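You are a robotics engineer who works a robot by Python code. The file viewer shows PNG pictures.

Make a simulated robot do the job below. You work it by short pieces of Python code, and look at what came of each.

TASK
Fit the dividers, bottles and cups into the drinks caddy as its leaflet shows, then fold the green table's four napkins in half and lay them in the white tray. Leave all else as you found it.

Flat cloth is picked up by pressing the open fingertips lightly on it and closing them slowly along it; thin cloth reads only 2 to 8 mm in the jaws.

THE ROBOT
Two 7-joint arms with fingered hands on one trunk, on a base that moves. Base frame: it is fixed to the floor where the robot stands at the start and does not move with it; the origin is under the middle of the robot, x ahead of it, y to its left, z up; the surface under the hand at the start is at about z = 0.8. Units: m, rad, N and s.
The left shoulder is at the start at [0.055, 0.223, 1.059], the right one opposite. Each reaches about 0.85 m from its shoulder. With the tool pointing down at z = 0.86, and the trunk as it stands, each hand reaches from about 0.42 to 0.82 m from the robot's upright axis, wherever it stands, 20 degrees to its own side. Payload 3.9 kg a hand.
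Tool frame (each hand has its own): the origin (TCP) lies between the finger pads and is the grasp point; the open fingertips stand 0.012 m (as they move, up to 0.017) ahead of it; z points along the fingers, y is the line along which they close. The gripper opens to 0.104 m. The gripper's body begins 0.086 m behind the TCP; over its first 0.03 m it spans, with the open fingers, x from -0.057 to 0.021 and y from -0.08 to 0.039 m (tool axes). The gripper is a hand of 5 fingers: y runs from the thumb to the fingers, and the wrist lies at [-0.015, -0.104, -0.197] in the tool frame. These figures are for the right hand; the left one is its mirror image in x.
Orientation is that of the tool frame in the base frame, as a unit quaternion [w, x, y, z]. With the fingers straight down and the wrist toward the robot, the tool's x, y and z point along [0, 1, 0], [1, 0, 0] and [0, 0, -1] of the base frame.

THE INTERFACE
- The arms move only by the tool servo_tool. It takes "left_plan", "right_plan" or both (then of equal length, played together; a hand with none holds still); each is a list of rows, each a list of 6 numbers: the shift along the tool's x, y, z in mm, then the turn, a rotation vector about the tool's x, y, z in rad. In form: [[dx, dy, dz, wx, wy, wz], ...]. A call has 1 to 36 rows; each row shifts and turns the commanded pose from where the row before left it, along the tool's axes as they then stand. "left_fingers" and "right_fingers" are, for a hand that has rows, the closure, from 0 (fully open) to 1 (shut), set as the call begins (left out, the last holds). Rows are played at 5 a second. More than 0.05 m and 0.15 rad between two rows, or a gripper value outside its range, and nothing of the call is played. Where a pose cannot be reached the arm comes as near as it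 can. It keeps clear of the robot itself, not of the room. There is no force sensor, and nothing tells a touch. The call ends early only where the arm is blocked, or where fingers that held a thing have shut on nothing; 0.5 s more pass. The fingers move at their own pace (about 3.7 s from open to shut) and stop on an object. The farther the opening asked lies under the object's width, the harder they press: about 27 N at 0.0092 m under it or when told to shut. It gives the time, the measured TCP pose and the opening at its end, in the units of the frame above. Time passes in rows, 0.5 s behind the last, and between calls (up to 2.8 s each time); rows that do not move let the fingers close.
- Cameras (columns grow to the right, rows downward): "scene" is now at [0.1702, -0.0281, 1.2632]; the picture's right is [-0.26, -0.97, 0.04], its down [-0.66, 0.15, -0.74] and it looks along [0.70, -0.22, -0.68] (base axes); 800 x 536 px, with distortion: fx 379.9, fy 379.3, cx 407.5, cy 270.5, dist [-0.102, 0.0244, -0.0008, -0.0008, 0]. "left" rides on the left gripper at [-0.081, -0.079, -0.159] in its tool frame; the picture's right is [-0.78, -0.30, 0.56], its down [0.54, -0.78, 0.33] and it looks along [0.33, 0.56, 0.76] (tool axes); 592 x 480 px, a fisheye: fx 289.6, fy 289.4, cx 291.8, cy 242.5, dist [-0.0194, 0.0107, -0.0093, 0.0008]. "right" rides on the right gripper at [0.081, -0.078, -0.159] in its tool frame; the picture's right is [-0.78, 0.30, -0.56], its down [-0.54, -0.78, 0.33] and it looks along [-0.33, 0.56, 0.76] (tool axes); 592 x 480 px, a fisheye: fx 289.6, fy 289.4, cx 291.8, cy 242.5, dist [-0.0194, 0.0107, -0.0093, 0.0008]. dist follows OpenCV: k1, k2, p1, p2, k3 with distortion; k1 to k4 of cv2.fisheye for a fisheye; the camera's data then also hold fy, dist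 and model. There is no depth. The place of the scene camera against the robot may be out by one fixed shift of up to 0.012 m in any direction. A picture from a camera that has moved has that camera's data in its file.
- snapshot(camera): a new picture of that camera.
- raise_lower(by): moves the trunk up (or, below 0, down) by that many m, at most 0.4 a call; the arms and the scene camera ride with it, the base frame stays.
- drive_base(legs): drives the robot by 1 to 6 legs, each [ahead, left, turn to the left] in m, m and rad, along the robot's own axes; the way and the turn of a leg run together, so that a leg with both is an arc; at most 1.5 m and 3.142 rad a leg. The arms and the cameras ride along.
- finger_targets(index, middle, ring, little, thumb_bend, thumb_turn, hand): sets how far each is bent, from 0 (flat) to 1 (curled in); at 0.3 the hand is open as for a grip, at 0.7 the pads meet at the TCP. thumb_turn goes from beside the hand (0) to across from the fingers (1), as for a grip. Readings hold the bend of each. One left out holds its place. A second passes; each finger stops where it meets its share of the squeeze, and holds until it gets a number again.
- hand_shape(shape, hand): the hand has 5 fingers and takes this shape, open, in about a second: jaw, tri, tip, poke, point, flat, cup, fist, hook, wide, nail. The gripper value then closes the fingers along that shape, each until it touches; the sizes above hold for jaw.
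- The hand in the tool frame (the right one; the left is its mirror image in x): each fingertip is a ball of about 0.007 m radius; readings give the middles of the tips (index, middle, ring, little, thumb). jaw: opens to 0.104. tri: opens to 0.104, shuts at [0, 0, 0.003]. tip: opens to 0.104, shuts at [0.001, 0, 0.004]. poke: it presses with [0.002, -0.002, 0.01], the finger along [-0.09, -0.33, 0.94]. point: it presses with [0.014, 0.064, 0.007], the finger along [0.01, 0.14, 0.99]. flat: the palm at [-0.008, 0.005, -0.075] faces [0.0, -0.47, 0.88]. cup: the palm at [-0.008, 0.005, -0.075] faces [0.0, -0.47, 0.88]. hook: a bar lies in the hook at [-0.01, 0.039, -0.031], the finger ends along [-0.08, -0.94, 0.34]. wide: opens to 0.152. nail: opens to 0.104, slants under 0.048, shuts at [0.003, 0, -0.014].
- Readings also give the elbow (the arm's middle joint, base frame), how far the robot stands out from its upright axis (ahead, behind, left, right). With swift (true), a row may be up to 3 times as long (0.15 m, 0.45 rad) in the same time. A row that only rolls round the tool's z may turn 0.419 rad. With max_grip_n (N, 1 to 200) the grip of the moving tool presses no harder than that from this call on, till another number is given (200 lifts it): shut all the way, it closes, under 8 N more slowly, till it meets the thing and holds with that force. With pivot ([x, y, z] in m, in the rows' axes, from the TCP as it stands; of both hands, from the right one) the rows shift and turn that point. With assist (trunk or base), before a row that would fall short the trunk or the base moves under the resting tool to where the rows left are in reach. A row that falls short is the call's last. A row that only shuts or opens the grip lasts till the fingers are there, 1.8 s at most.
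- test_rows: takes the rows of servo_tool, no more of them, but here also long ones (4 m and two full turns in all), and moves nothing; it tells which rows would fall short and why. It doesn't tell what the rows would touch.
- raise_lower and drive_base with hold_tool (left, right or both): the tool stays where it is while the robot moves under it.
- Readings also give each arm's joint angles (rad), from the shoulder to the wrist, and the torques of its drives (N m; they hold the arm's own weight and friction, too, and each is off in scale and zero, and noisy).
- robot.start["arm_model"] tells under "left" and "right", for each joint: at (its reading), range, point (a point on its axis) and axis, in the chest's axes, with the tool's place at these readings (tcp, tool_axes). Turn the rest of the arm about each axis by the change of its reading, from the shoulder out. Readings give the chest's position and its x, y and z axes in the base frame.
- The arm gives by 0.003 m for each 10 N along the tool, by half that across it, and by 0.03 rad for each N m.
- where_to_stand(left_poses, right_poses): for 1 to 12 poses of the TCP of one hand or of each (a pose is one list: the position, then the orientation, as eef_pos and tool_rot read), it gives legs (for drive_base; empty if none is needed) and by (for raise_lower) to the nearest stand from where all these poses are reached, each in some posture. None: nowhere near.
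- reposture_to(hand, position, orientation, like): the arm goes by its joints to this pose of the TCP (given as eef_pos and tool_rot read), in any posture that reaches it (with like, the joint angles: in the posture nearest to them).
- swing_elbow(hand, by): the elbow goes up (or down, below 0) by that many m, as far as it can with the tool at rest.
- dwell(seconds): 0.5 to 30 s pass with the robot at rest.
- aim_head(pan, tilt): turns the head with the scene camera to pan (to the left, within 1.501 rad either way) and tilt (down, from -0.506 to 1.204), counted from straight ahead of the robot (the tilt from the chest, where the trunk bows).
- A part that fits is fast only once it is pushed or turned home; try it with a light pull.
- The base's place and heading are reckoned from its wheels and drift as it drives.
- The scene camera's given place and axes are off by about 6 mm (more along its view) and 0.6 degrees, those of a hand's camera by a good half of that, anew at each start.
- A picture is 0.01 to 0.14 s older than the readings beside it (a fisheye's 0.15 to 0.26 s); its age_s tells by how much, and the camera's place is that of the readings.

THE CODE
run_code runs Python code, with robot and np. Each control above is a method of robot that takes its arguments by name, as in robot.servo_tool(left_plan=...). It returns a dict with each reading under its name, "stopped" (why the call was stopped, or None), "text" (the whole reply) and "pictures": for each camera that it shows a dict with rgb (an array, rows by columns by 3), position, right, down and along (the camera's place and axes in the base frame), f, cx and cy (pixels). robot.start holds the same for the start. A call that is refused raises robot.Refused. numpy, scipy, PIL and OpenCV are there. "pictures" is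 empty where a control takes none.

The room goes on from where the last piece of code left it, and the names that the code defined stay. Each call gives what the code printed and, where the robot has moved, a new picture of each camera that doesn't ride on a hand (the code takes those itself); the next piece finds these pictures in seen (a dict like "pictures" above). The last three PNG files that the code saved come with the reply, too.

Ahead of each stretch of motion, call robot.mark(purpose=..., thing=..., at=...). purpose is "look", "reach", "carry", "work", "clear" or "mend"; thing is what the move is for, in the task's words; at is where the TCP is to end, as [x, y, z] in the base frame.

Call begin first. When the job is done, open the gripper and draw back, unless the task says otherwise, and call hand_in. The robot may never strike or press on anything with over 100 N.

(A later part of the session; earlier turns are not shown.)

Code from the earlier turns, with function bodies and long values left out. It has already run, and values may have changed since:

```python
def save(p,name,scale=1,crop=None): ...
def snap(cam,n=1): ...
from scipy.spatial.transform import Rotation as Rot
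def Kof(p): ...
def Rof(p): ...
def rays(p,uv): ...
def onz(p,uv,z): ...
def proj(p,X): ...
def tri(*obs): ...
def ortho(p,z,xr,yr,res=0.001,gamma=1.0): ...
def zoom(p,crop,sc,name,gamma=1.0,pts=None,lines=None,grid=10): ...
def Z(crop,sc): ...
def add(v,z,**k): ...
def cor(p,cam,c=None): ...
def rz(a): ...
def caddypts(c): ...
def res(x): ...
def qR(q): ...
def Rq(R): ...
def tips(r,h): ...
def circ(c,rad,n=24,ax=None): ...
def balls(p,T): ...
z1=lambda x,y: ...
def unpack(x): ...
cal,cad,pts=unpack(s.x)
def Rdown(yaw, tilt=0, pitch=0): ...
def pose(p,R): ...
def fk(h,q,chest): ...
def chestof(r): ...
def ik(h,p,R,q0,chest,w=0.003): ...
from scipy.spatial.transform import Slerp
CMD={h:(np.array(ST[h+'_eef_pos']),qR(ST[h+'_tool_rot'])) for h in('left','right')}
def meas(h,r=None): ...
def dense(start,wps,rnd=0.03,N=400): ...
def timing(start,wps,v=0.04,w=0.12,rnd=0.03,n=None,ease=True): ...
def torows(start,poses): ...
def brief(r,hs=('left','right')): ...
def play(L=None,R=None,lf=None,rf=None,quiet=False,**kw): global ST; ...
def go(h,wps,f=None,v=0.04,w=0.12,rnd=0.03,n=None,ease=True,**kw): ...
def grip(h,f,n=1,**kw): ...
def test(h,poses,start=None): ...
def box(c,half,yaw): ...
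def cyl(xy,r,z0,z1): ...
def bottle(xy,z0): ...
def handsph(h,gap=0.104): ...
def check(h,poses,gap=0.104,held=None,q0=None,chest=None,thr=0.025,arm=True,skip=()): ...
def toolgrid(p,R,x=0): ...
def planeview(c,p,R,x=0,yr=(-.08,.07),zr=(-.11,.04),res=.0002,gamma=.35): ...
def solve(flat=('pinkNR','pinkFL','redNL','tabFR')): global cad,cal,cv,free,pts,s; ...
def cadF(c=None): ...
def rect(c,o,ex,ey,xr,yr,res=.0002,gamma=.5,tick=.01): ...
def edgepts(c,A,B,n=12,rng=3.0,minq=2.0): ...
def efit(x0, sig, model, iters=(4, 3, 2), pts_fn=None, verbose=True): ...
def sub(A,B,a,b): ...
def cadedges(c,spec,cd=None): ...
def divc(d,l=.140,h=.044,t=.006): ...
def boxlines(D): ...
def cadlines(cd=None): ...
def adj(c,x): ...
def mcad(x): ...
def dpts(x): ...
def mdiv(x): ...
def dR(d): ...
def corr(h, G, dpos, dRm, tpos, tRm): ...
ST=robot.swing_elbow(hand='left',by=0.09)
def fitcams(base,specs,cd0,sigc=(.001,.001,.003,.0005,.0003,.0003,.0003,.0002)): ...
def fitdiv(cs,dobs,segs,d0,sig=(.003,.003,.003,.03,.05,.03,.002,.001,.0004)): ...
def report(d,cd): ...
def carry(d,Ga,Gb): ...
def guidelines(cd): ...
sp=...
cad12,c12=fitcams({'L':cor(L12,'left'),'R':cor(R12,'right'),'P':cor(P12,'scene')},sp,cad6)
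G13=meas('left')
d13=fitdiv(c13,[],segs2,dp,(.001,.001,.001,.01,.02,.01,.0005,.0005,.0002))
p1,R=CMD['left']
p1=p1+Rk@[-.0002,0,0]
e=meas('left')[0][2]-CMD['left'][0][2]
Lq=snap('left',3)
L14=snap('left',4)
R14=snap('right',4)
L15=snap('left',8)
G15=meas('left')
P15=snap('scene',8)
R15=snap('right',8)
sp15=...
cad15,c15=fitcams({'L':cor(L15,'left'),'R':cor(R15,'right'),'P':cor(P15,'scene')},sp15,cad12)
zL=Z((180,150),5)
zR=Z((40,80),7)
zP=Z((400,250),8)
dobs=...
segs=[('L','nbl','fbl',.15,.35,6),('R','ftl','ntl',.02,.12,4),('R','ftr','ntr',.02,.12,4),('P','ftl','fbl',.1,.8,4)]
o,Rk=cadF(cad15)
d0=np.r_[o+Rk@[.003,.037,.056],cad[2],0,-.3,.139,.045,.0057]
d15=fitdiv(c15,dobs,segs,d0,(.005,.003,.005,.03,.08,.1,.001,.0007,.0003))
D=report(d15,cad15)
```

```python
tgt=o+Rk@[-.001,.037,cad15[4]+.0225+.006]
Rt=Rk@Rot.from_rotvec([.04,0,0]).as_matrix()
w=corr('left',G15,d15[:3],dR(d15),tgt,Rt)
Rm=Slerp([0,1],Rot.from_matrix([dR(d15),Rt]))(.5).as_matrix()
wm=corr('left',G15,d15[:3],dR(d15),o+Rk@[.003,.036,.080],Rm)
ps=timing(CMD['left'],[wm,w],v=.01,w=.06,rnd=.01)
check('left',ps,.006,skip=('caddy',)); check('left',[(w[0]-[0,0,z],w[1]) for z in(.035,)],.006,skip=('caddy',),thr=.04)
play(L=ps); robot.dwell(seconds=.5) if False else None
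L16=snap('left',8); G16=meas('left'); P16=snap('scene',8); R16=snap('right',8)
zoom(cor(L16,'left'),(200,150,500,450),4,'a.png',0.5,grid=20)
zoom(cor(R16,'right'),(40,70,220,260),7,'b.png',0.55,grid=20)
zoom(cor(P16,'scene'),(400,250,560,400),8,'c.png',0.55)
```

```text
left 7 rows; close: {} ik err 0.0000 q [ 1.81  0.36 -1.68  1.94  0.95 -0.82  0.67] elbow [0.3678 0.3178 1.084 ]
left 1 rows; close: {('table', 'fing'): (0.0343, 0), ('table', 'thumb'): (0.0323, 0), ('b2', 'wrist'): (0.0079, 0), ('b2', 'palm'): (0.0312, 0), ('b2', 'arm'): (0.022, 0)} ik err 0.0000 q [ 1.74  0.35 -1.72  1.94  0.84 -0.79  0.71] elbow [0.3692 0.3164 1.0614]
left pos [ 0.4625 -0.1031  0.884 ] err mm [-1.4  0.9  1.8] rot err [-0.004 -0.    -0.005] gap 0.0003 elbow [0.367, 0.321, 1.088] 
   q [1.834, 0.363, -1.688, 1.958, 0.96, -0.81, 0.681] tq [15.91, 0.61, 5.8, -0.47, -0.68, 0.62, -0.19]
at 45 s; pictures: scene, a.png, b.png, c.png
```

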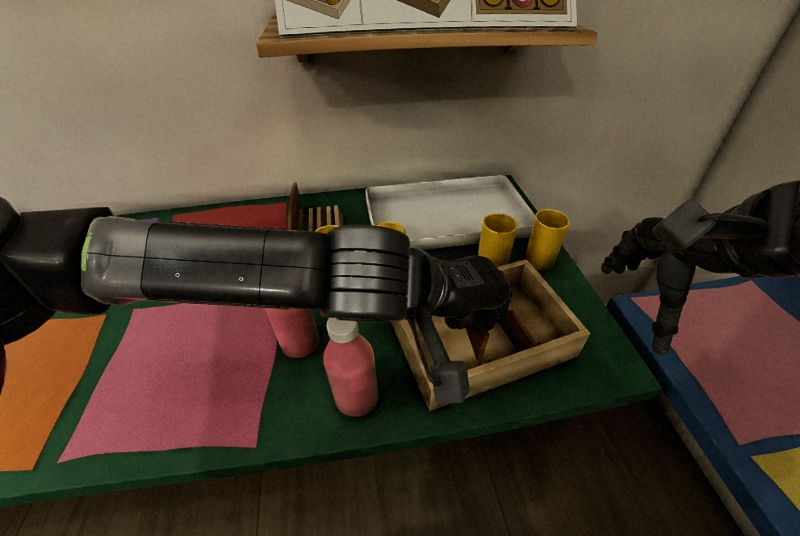

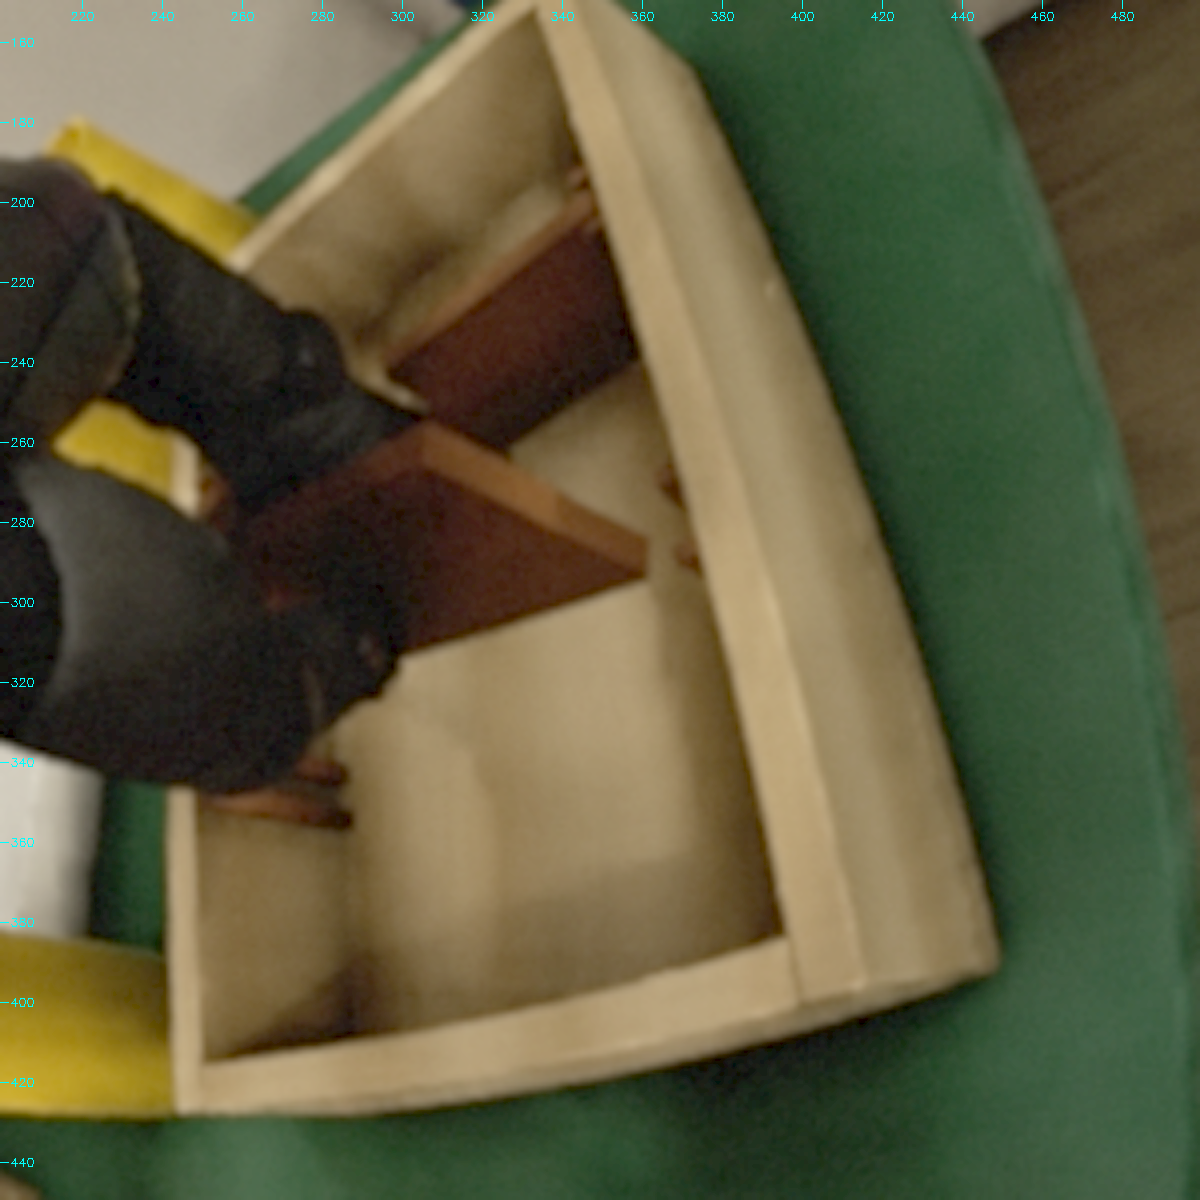

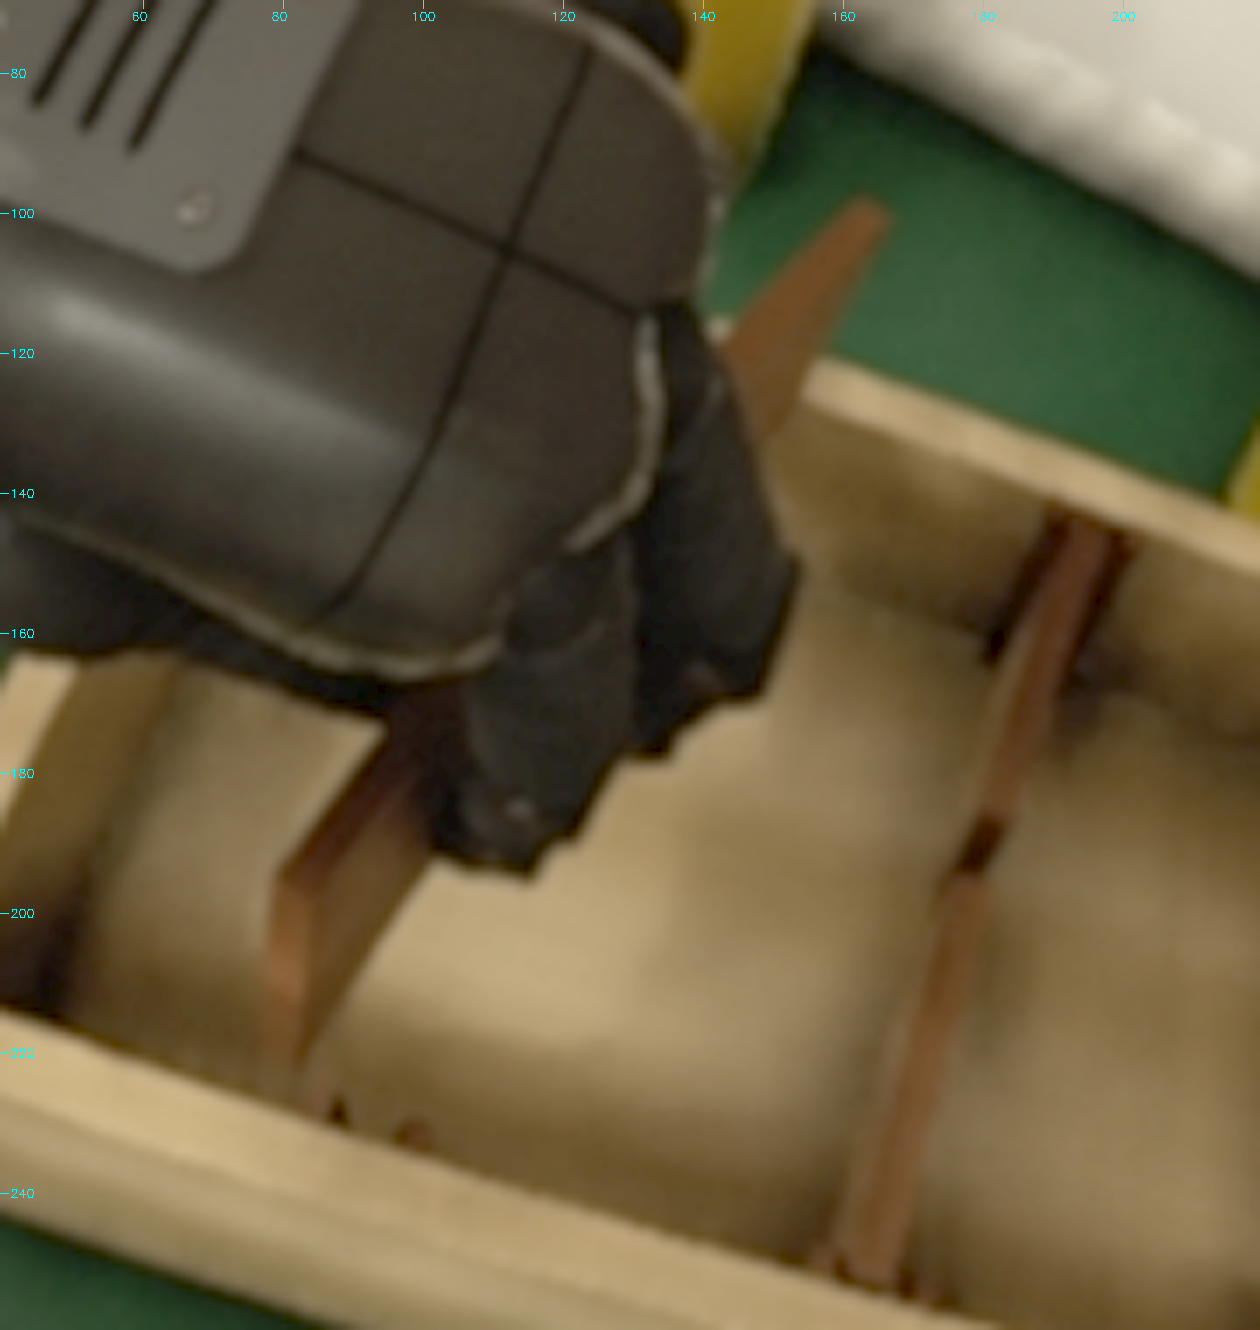

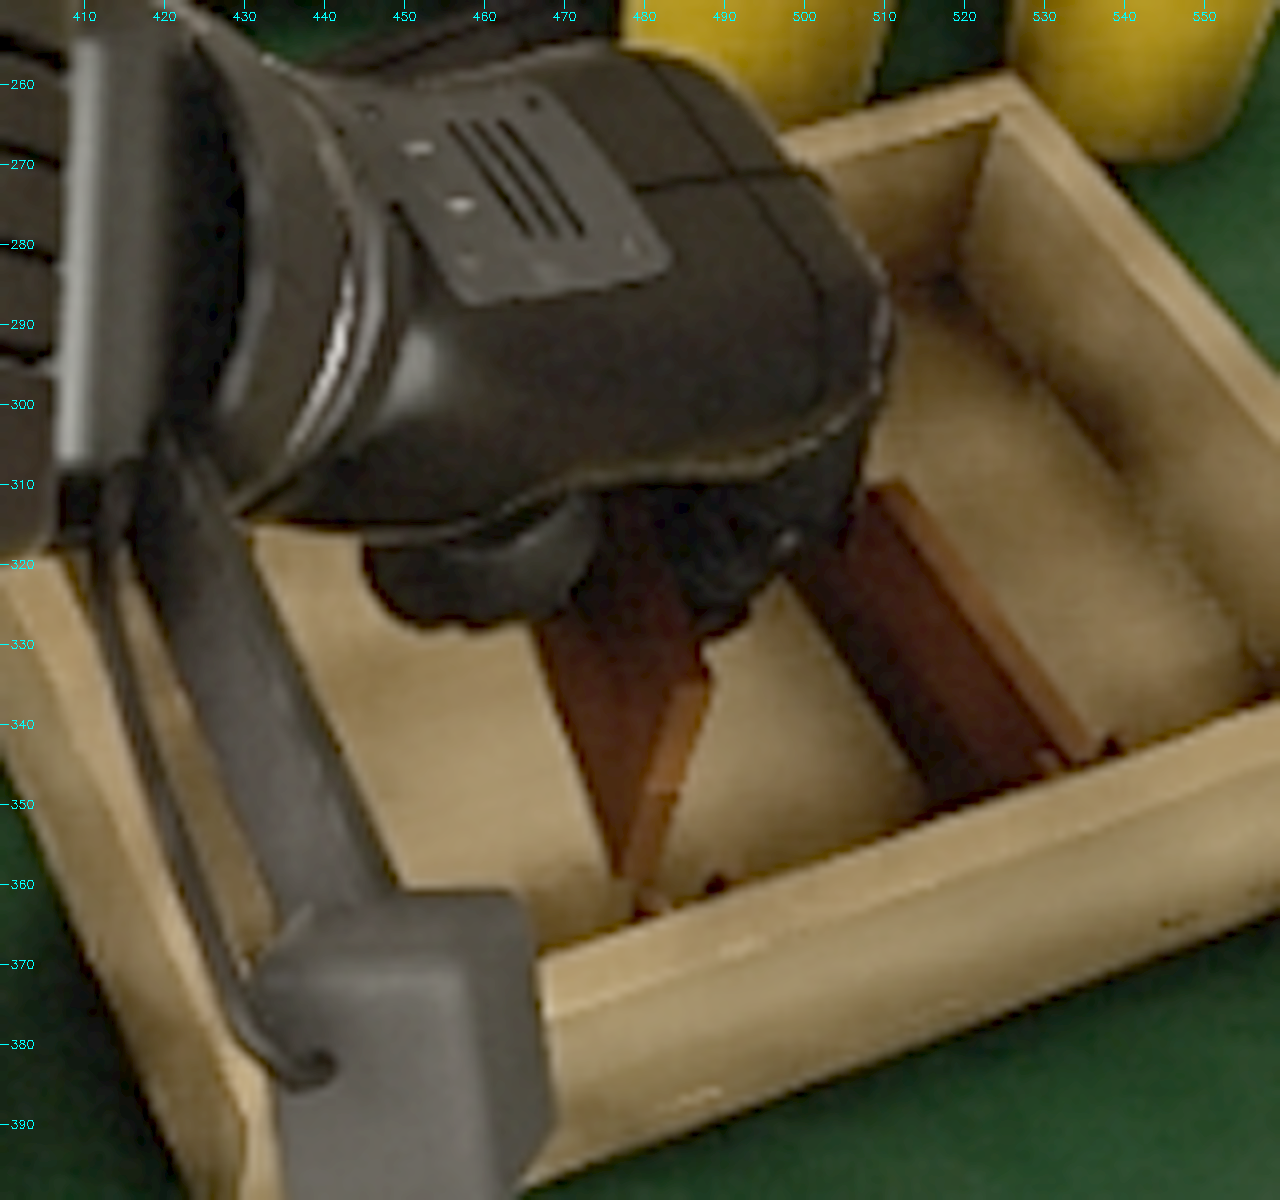

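```python
print(ST['left_fingertips'])
cad16,c16=fitcams({'L':cor(L16,'left'),'R':cor(R16,'right'),'P':cor(P16,'scene')},sp,cad12)
zL=Z((200,150),4);zR=Z((40,70),7);zP=Z((400,250),8)
dobs=[('L','ntr',zL(426,420)),('L','ntl',zL(426,466)),('L','nbr',zL(648,540)),('L','nbl',zL(649,576)),('R','ntl',zR(276,882)),('R','ntr',zR(314,897)),('R','nbl',zR(265,1068)),('R','nbr',zR(300,1078)),('R','ftl',zR(862,196)),('R','ftr',zR(893,212)),('R','fbr',zR(803,398)),('P','ntr',zP(712,676)),('P','ntl',zP(678,682)),('P','nbl',zP(618,880))]
segs=[('L','nbl','fbl',.03,.3,8),('L','ntr','nbr',.45,.9,4),('L','ntl','nbl',.1,.9,5),('R','ntl','ftl',.03,.15,4),('R','nbr','fbr',.03,.25,6),('R','ntl','nbl',.1,.8,4),('R','ftr','fbr',.1,.7,4),('R','ftl','ntl',.03,.2,4),('P','ntr','nbr',.1,.8,4),('P','nbl','fbl',.05,.4,6)]
o,Rk=cadF(cad16)
d0=np.r_[o+Rk@[0,.035,.083],cad[2]-.2,0,0,.139,.045,.0057]
d16=fitdiv(c16,dobs,segs,d0,(.005,.005,.005,.1,.08,.08,.001,.0007,.0003)); D=report(d16,cad16)
print([np.round(dR(d16).T@(t-d16[:3]),4) for t in tips(ST,'left')[[0,1,4]]])
zoom(c16['L'],(230,220,450,380),5,'a.png',0.55,grid=20,lines=boxlines(D)+guidelines(cad16))
zoom(c16['R'],(60,80,200,250),6,'b.png',0.55,grid=20,lines=boxlines(D)+guidelines(cad16)+cadlines(cad16))
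```

```text
[[-0.009, 0.0033, 0.003], [0.0088, 0.0086, 0.0039], [0.0254, -0.004, -0.0652], [0.0366, -0.0064, -0.0713], [0.0079, -0.0068, 0.0005]]
n 196 rms 0.49
caddy [ 0.4995 -0.1311  0.3028  0.8017  0.0554  0.1626  0.237   0.0103] 
 [[ 0.0008 -0.0004  0.0004 -0.0048 -0.0032  0.008 ]
 [-0.0002 -0.0014  0.0003 -0.0022 -0.0039 -0.0009]
 [-0.0018 -0.0023 -0.001  -0.0032 -0.0003  0.0011]]
n 77 rms 0.66
[ 0.4915 -0.099   0.8854  0.1035  0.0976  0.0675  0.1412  0.045   0.0062] 
 [0.0004 0.0002 0.0003 0.0019 0.004  0.0047 0.0007 0.0004 0.0001] 
 [ 0.6  0.2 -0.7 -1.1  1.1  0.3  0.7  0.4 -0.6 -0.7  0.1  1.1 -0.6 -2.7 -0.2 -0.7 -0.2 -0.3 -0.1  0.4 -1.   0.6  0.5  0.7 -0.2  0.3 -0.6 -0.3]
nb [-68.3  49.3  66.1]
fb [69.9 21.8 56.6]
nt [-66.2  44.4 110.7]
ft [ 72.   16.9 101.2]
[array([-0.0354, -0.0081, -0.0069]), array([-0.0175, -0.0069, -0.0021]), array([-0.0236,  0.0075, -0.0041])]
at 45 s; pictures: a.png, b.png
```

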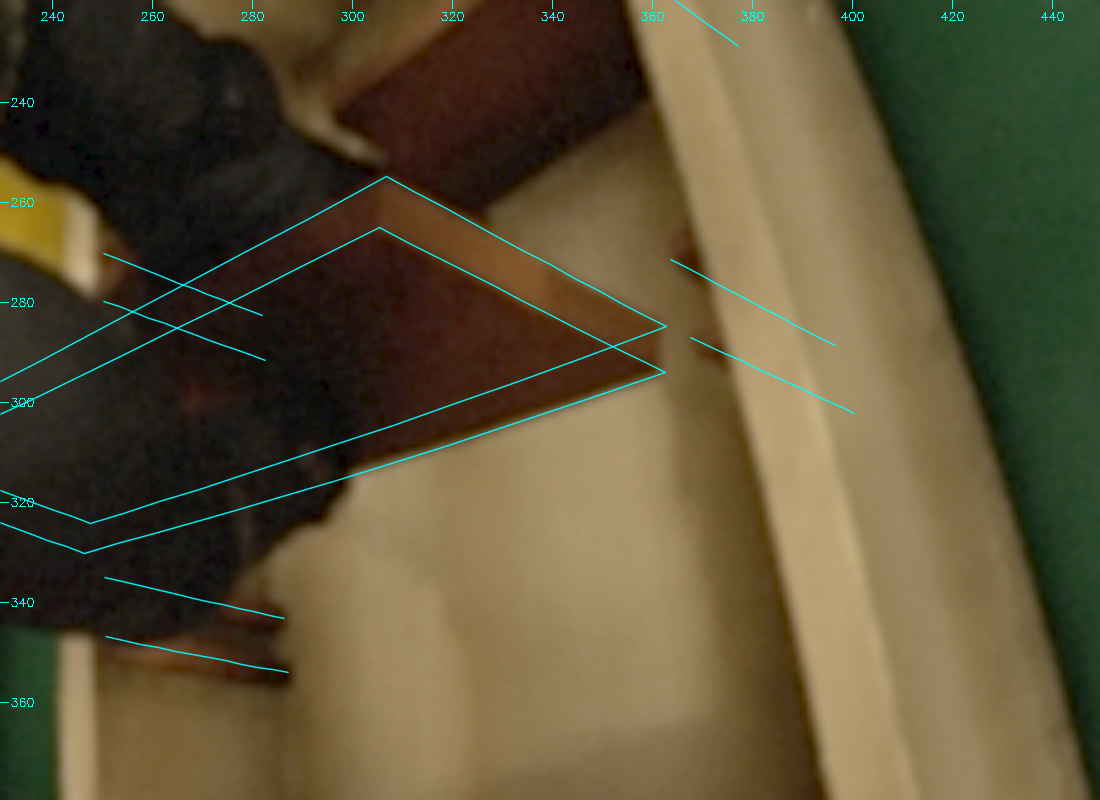

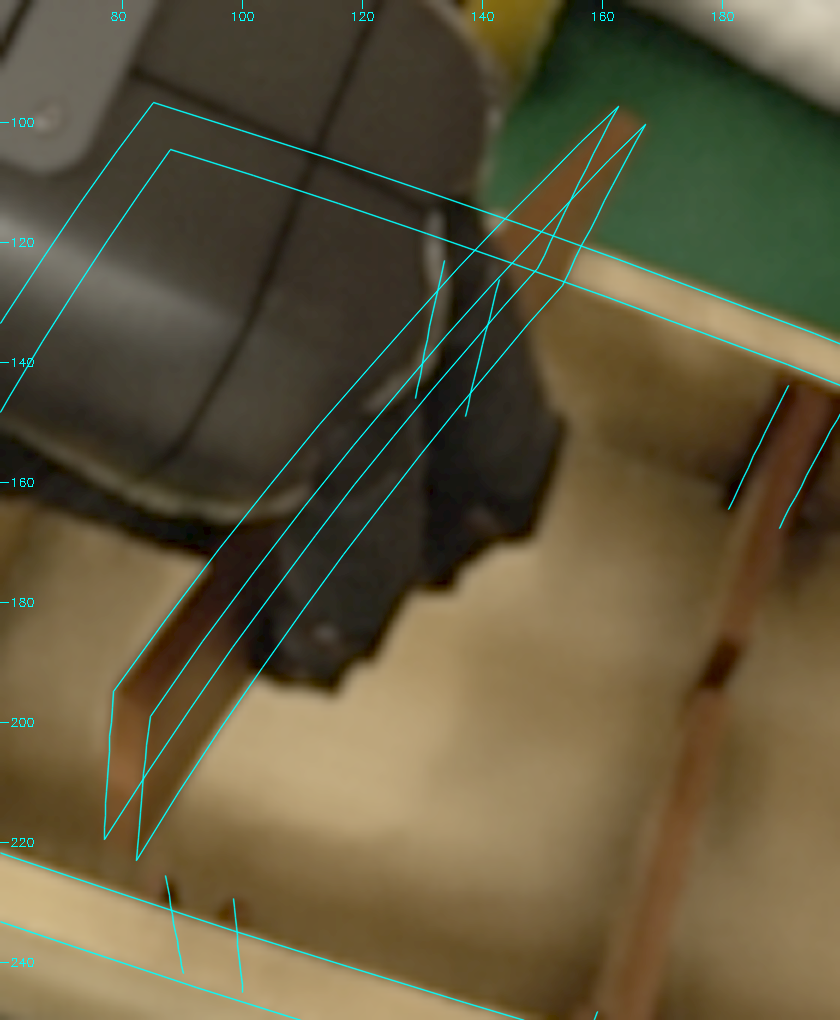

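```python
tgt=o+Rk@[-.0003,.037,cad16[4]+.0225+.0055]
Rt=Rk@Rot.from_rotvec([.015,-.025,0]).as_matrix()
w=corr('left',G16,d16[:3],dR(d16),tgt,Rt)
wm=corr('left',G16,d16[:3],dR(d16),tgt+[0,0,.004],Slerp([0,1],Rot.from_matrix([dR(d16),Rt]))(.5).as_matrix())
ps=timing(CMD['left'],[wm,w],v=.01,w=.06,rnd=.01)
check('left',ps,.006,skip=('caddy',))
for z in(.02,.03,.04): check('left',[(w[0]-[0,0,z],w[1])],.006,skip=('caddy','table'),thr=.04)
play(L=ps)
```

```text
left 6 rows; close: {} ik err 0.0000 q [ 1.74  0.31 -1.66  2.05  0.59 -1.06  1.01] elbow [0.3729 0.305  1.0579]
left 1 rows; close: {('b2', 'wrist'): (0.0268, 0), ('b2', 'palm'): (0.0391, 0), ('b2', 'arm'): (0.0289, 0)} ik err 0.0001 q [ 1.67  0.31 -1.67  2.04  0.53 -1.06  1.  ] elbow [0.3722 0.3051 1.0379]
left 1 rows; close: {('b2', 'wrist'): (0.0221, 0), ('b2', 'palm'): (0.0372, 0), ('b2', 'arm'): (0.0217, 0)} ik err 0.0001 q [ 1.65  0.31 -1.68  2.04  0.5  -1.06  1.  ] elbow [0.3716 0.305  1.0294]
left 1 rows; close: {('b2', 'wrist'): (0.0186, 0), ('b2', 'palm'): (0.034, 0), ('b2', 'arm'): (0.0153, 0)} ik err 0.0001 q [ 1.62  0.31 -1.68  2.03  0.47 -1.05  1.01] elbow [0.3708 0.305  1.0209]
left pos [ 0.4607 -0.1054  0.8817] err mm [-1.6  1.2  2.3] rot err [0.001 0.002 0.001] gap 0.0003 elbow [0.373, 0.307, 1.06] 
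   q [1.744, 0.319, -1.656, 2.066, 0.593, -1.073, 1.014] tq [15.66, -0.3, 5.7, 0.24, -1.04, 0.25, -0.16]
at 47 s; pictures: scene
```

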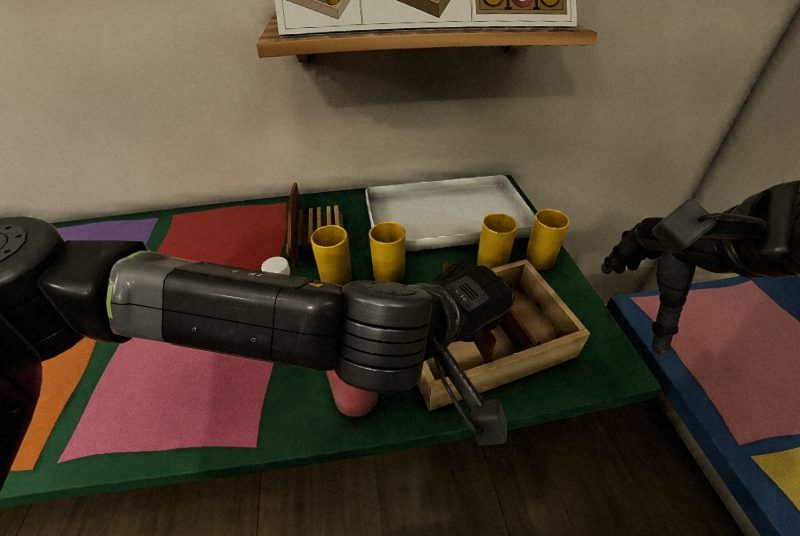

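```python
L17=snap('left',8); G17=meas('left'); P17=snap('scene',8); R17=snap('right',8)
cad17,c17=fitcams({'L':cor(L17,'left'),'R':cor(R17,'right'),'P':cor(P17,'scene')},sp,cad16)
dp=carry(d16,G16,G17); report(dp,cad17)
d17=fitdiv(c17,[],[s_ for s_ in segs if s_[1] not in('ftr','ftl')],dp,(.001,.001,.001,.01,.02,.01,.0005,.0005,.0002)); D=report(d17,cad17)
zoom(c17['L'],(230,220,450,380),6,'a.png',0.55,grid=20,lines=boxlines(D)+guidelines(cad17))
zoom(c17['R'],(60,80,200,250),7,'b.png',0.55,grid=20)
zoom(c17['P'],(430,290,550,390),10,'c.png',0.55,grid=20,lines=boxlines(D)+guidelines(cad17))
```

```text
n 187 rms 0.52
caddy [ 0.4993 -0.1312  0.3065  0.8017  0.0553  0.1627  0.2369  0.0103] 
 [[ 0.0002 -0.0002 -0.0001  0.0015  0.0034  0.0047]
 [-0.0001 -0.0007  0.0006  0.0008 -0.0039 -0.0034]
 [-0.0013 -0.0017 -0.0005 -0.0036 -0.0009 -0.0016]]
nb [-70.1  37.9  59.8]
fb [71.1 38.2 63.1]
nt [-71.1  37.  104.8]
ft [ 70.1  37.3 108. ]
n 36 rms 0.54
[ 0.4865 -0.0967  0.886   0.2937  0.0084 -0.0274  0.1414  0.0447  0.0062] 
 [0.0003 0.0003 0.0004 0.0055 0.0065 0.0073 0.0005 0.0005 0.0001] 
 []
nb [-71.9  37.8  60. ]
fb [69.5 36.  63.9]
nt [-73.1  37.5 104.7]
ft [ 68.3  35.7 108.6]
at 47 s; pictures: a.png, b.png, c.png
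```

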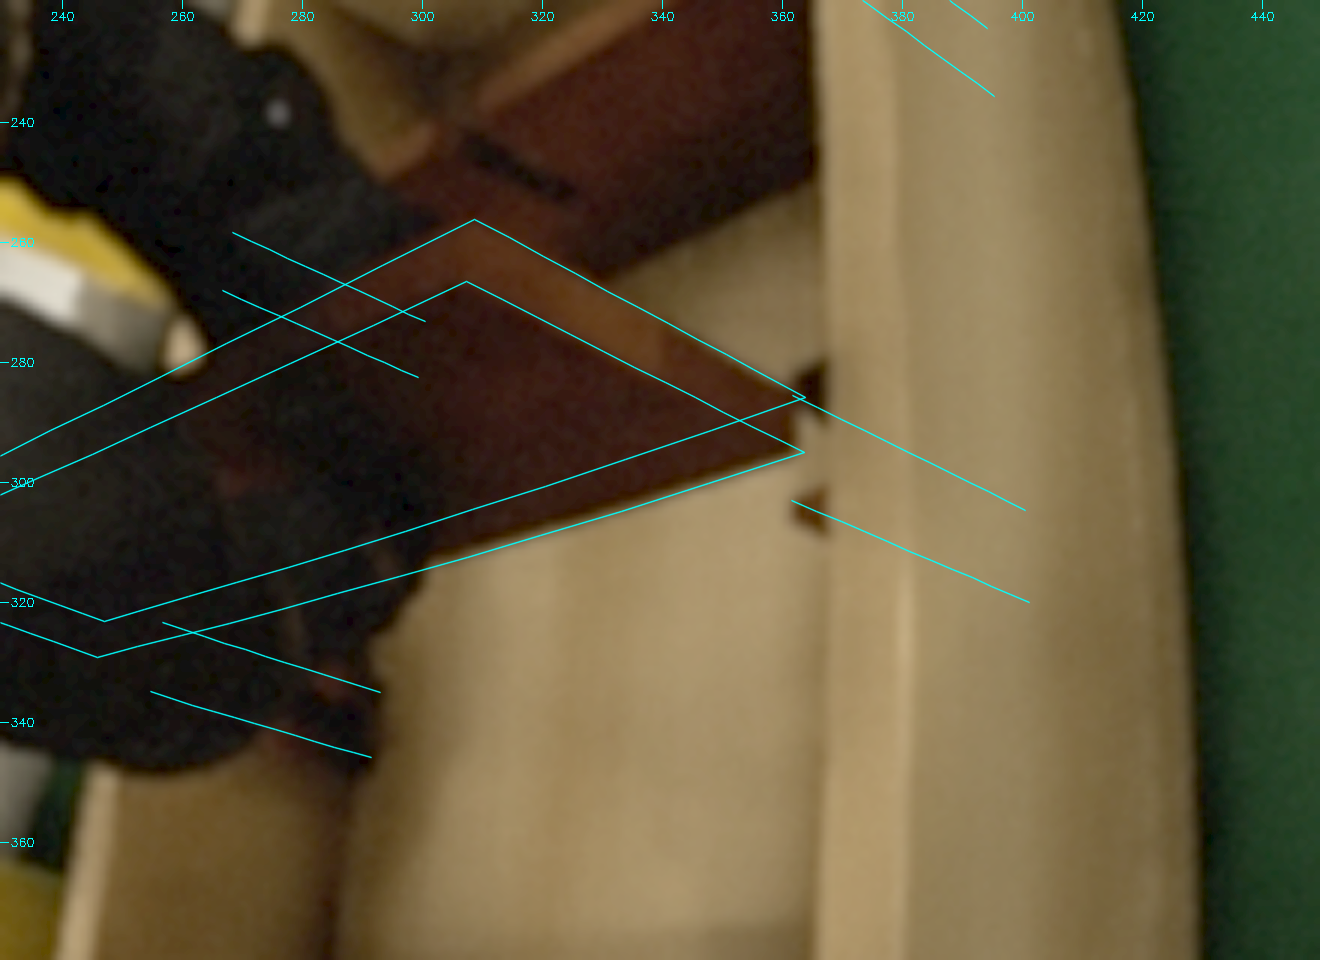

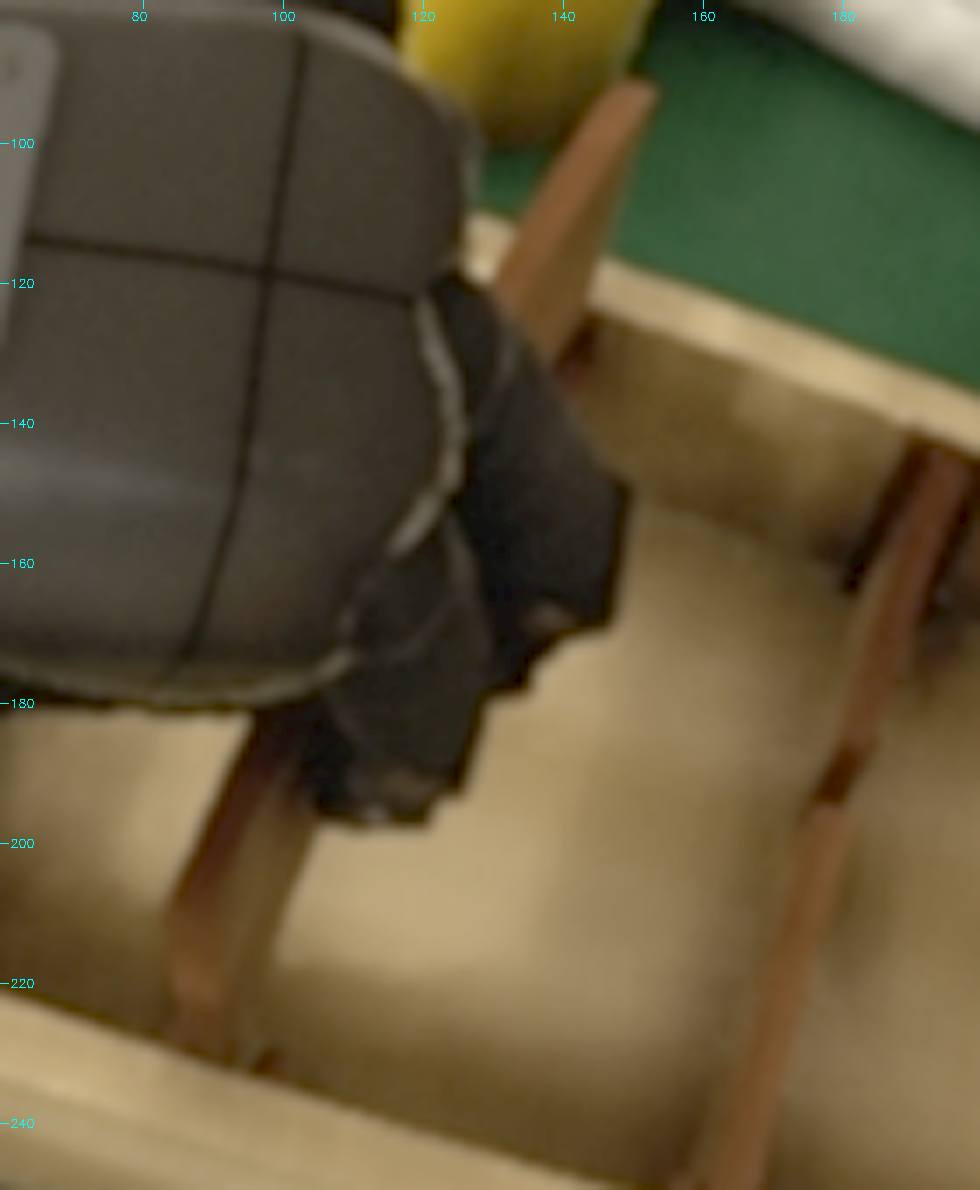

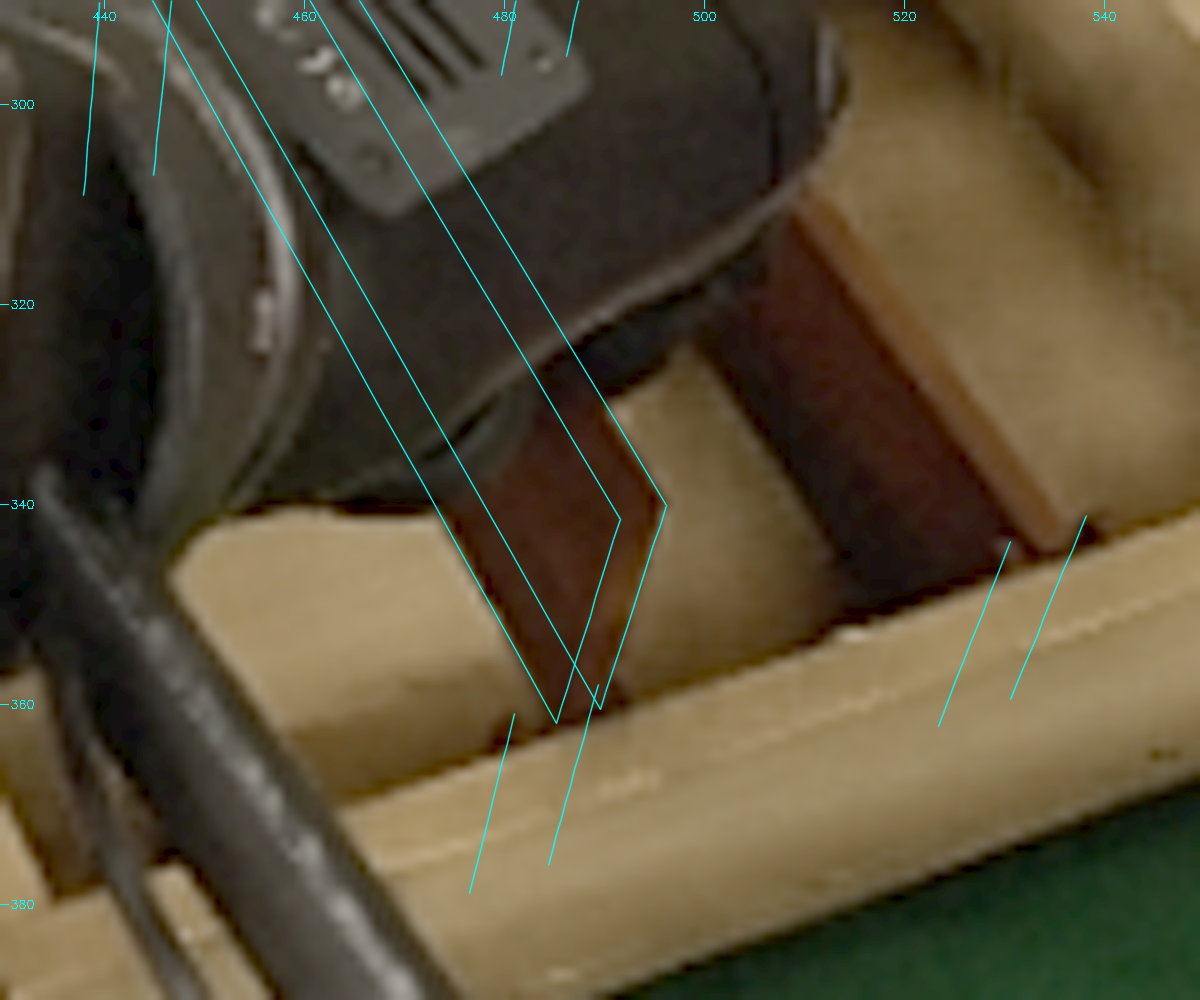

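```python
o,Rk=cadF(cad17)
p1,R=CMD['left']
Ry=Rot.from_rotvec([0,0,.008]).as_matrix()@R
offs=[(.0015,-.0003,-.001),(.0022,-.0004,-.004),(.0022,-.0004,-.0065),(.001,-.0004,-.007),(.0003,-.0004,-.007)]
play(L=[(p1+Rk@np.array(x),Ry) for x in offs])
```

```text
left pos [ 0.4622 -0.1057  0.8745] err mm [-0.5  1.2  2.1] rot err [ 0.001  0.002 -0.007] gap 0.0004 elbow [0.373, 0.306, 1.058] 
   q [1.738, 0.318, -1.677, 2.058, 0.574, -1.059, 1.026] tq [15.93, -1.35, 5.44, 1.55, -0.73, 0.5, -0.02]
at 48 s; pictures: scene
```

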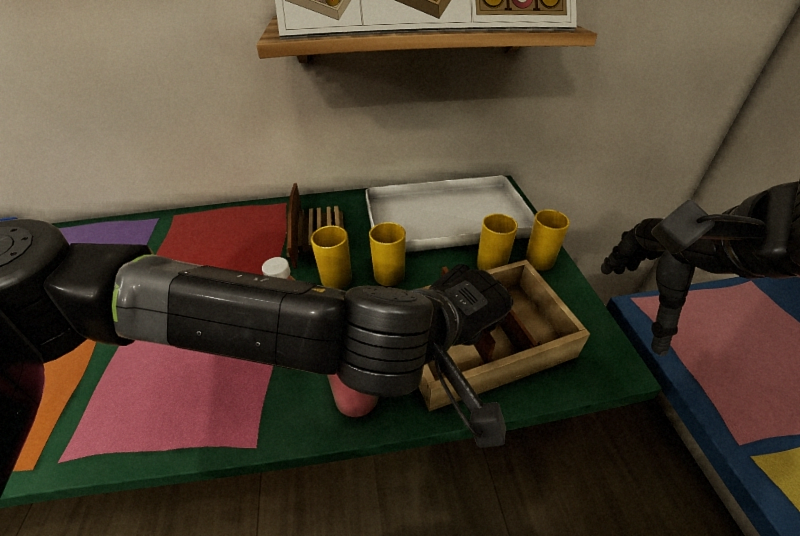

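```python
L18=snap('left',8); G18=meas('left'); P18=snap('scene',8); R18=snap('right',8)
cad18,c18=fitcams({'L':cor(L18,'left'),'R':cor(R18,'right'),'P':cor(P18,'scene')},sp,cad17)
dp=carry(d17,G17,G18); report(dp,cad18)
d18=fitdiv(c18,[],segs,dp,(.001,.001,.001,.01,.02,.01,.0005,.0005,.0002)); D=report(d18,cad18)
zoom(c18['L'],(290,240,400,330),10,'a.png',0.55,grid=20)
zoom(c18['R'],(60,80,200,250),7,'b.png',0.55,grid=20,lines=boxlines(D))
```

```text
n 188 rms 0.56
caddy [ 0.4994 -0.1312  0.3048  0.8018  0.0552  0.1628  0.2369  0.0102] 
 [[ 0.0006 -0.0001  0.0001 -0.0025  0.0011  0.0007]
 [-0.0003 -0.0004  0.0002  0.0007 -0.0033 -0.0019]
 [-0.0017 -0.0019 -0.0002 -0.0037  0.0005 -0.0004]]
nb [-70.7  37.   52.7]
fb [70.7 35.4 56.5]
nt [-71.9  36.6  97.4]
ft [ 69.5  35.  101.2]
n 40 rms 0.53
[ 0.4881 -0.0961  0.8778  0.3179  0.0022 -0.0177  0.1412  0.0445  0.0061] 
 [0.0003 0.0001 0.0004 0.002  0.0057 0.0064 0.0005 0.0005 0.0001] 
 []
nb [-70.4  36.   52.4]
fb [70.8 37.8 54.9]
nt [-71.2  35.8  97. ]
ft [70.  37.7 99.5]
at 48 s; pictures: a.png, b.png
```

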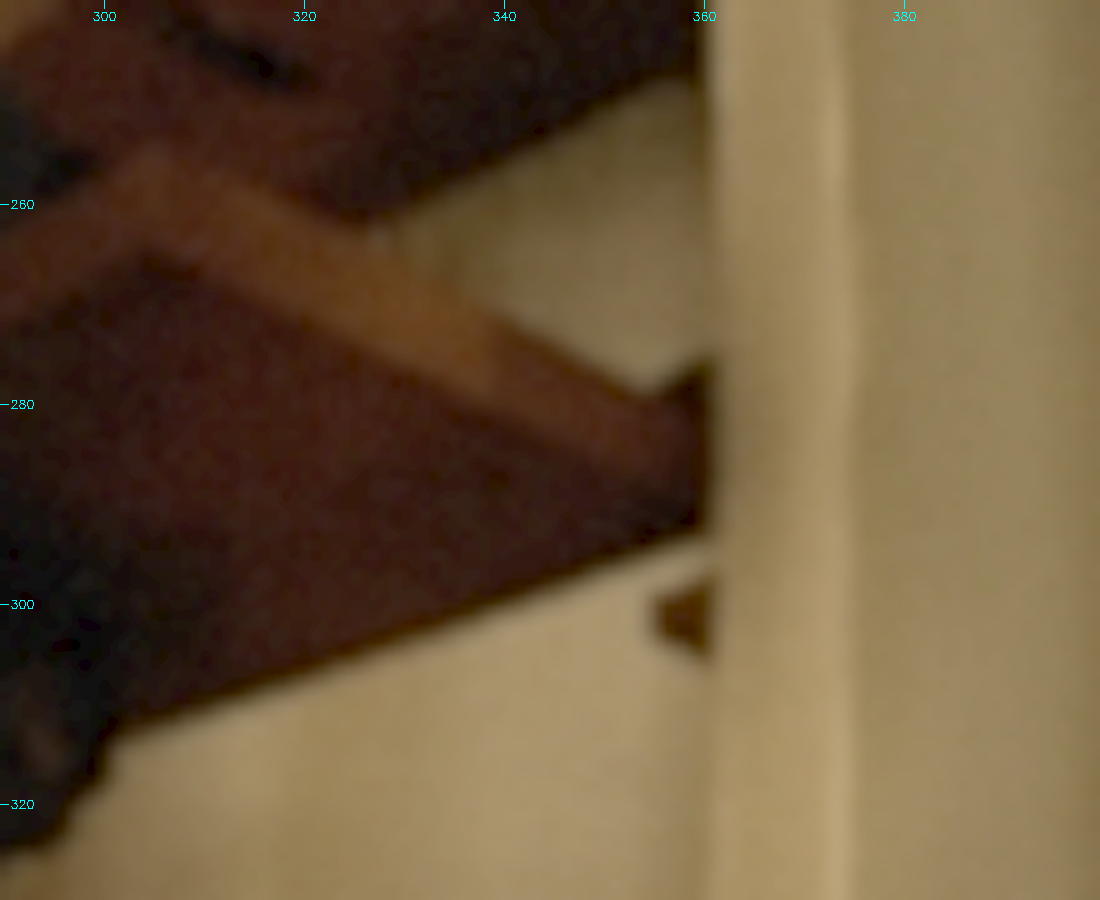

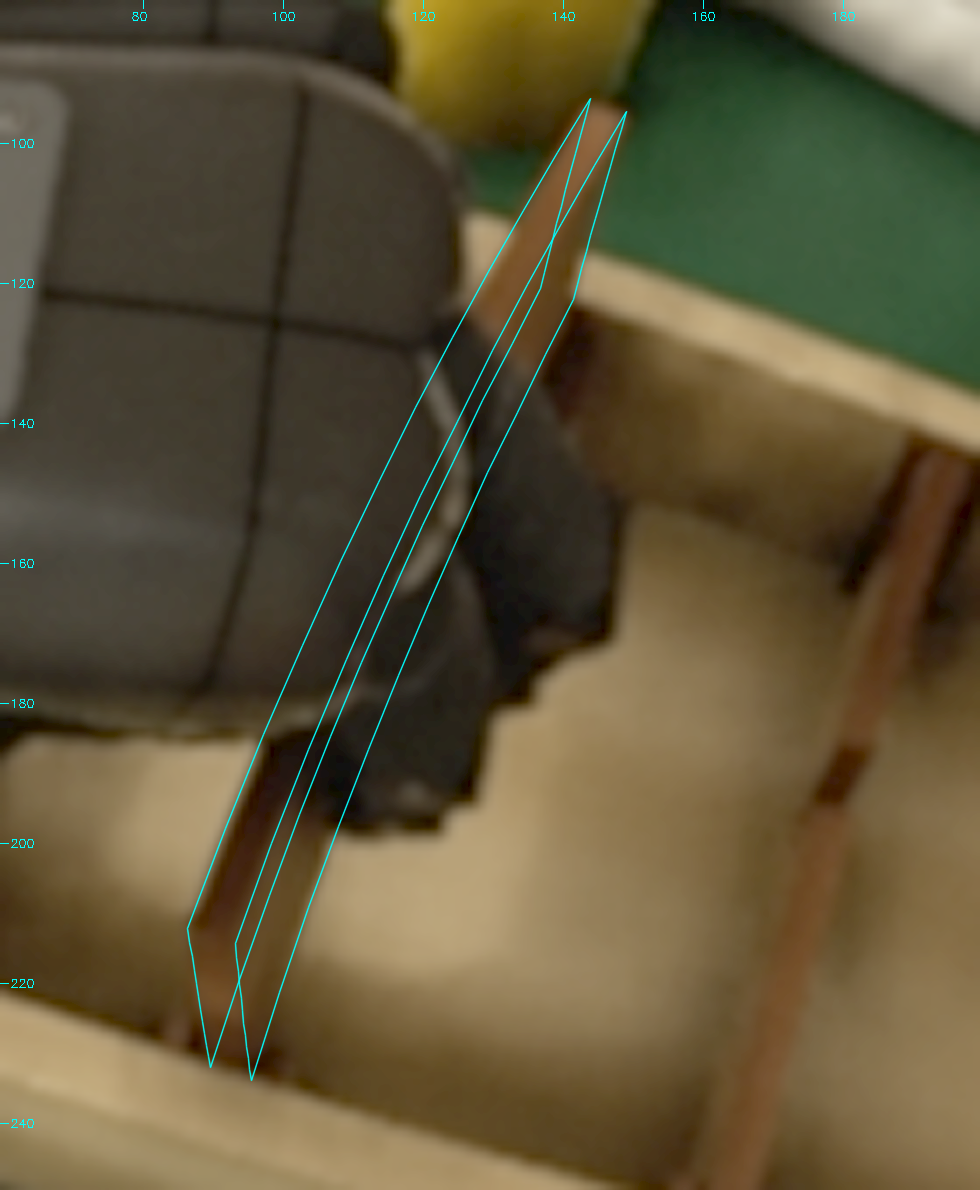

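```python
p2,R2_=CMD['left']
Rl=Rot.from_rotvec(Rk[:,1]*.012).as_matrix()@R2_
play(L=[(p2+Rk@np.array(x),Rr_) for x,Rr_ in [((-.001,0,0),R2_),((-.0012,0,-.002),Rl),((-.001,0,-.005),Rl),((-.0005,0,-.008),Rl)]])
```

```text
left pos [ 0.4619 -0.1059  0.8664] err mm [-0.4  1.2  2. ] rot err [-0.002  0.     0.001] gap 0.0005 elbow [0.373, 0.306, 1.051] 
   q [1.716, 0.316, -1.682, 2.054, 0.552, -1.061, 1.04] tq [14.07, -2.1, 4.55, 2.29, -0.4, 0.71, 0.01]
at 49 s; pictures: scene
```

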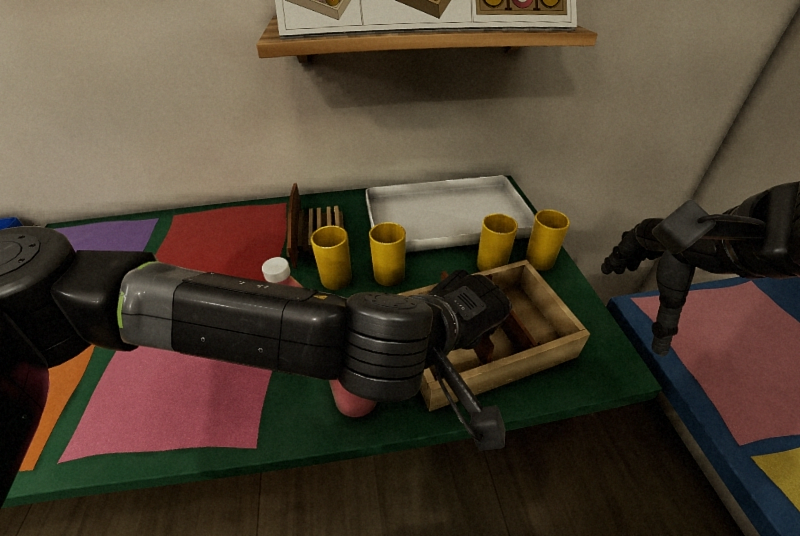

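```python
L19=snap('left',8); G19=meas('left'); P19=snap('scene',8); R19=snap('right',8)
cad19,c19=fitcams({'L':cor(L19,'left'),'R':cor(R19,'right'),'P':cor(P19,'scene')},sp,cad18)
dp=carry(d18,G18,G19); D=report(dp,cad19)
zoom(c19['L'],(260,230,400,350),8,'a.png',0.55,grid=20,lines=boxlines(D))
zoom(c19['R'],(60,80,200,250),7,'b.png',0.55,grid=20,lines=boxlines(D))
```

```text
n 187 rms 0.57
caddy [ 0.4995 -0.1311  0.3032  0.8019  0.0551  0.1628  0.2369  0.0102] 
 [[ 0.0004 -0.0001 -0.     -0.0028  0.0011  0.001 ]
 [-0.0003 -0.0003  0.0006  0.0004 -0.0033 -0.0004]
 [-0.0016 -0.0018 -0.0009 -0.0028 -0.0005  0.0006]]
nb [-71.2  35.3  44.7]
fb [70.  38.6 45.7]
nt [-71.5  35.4  89.3]
ft [69.7 38.6 90.2]
at 49 s; pictures: a.png, b.png
```

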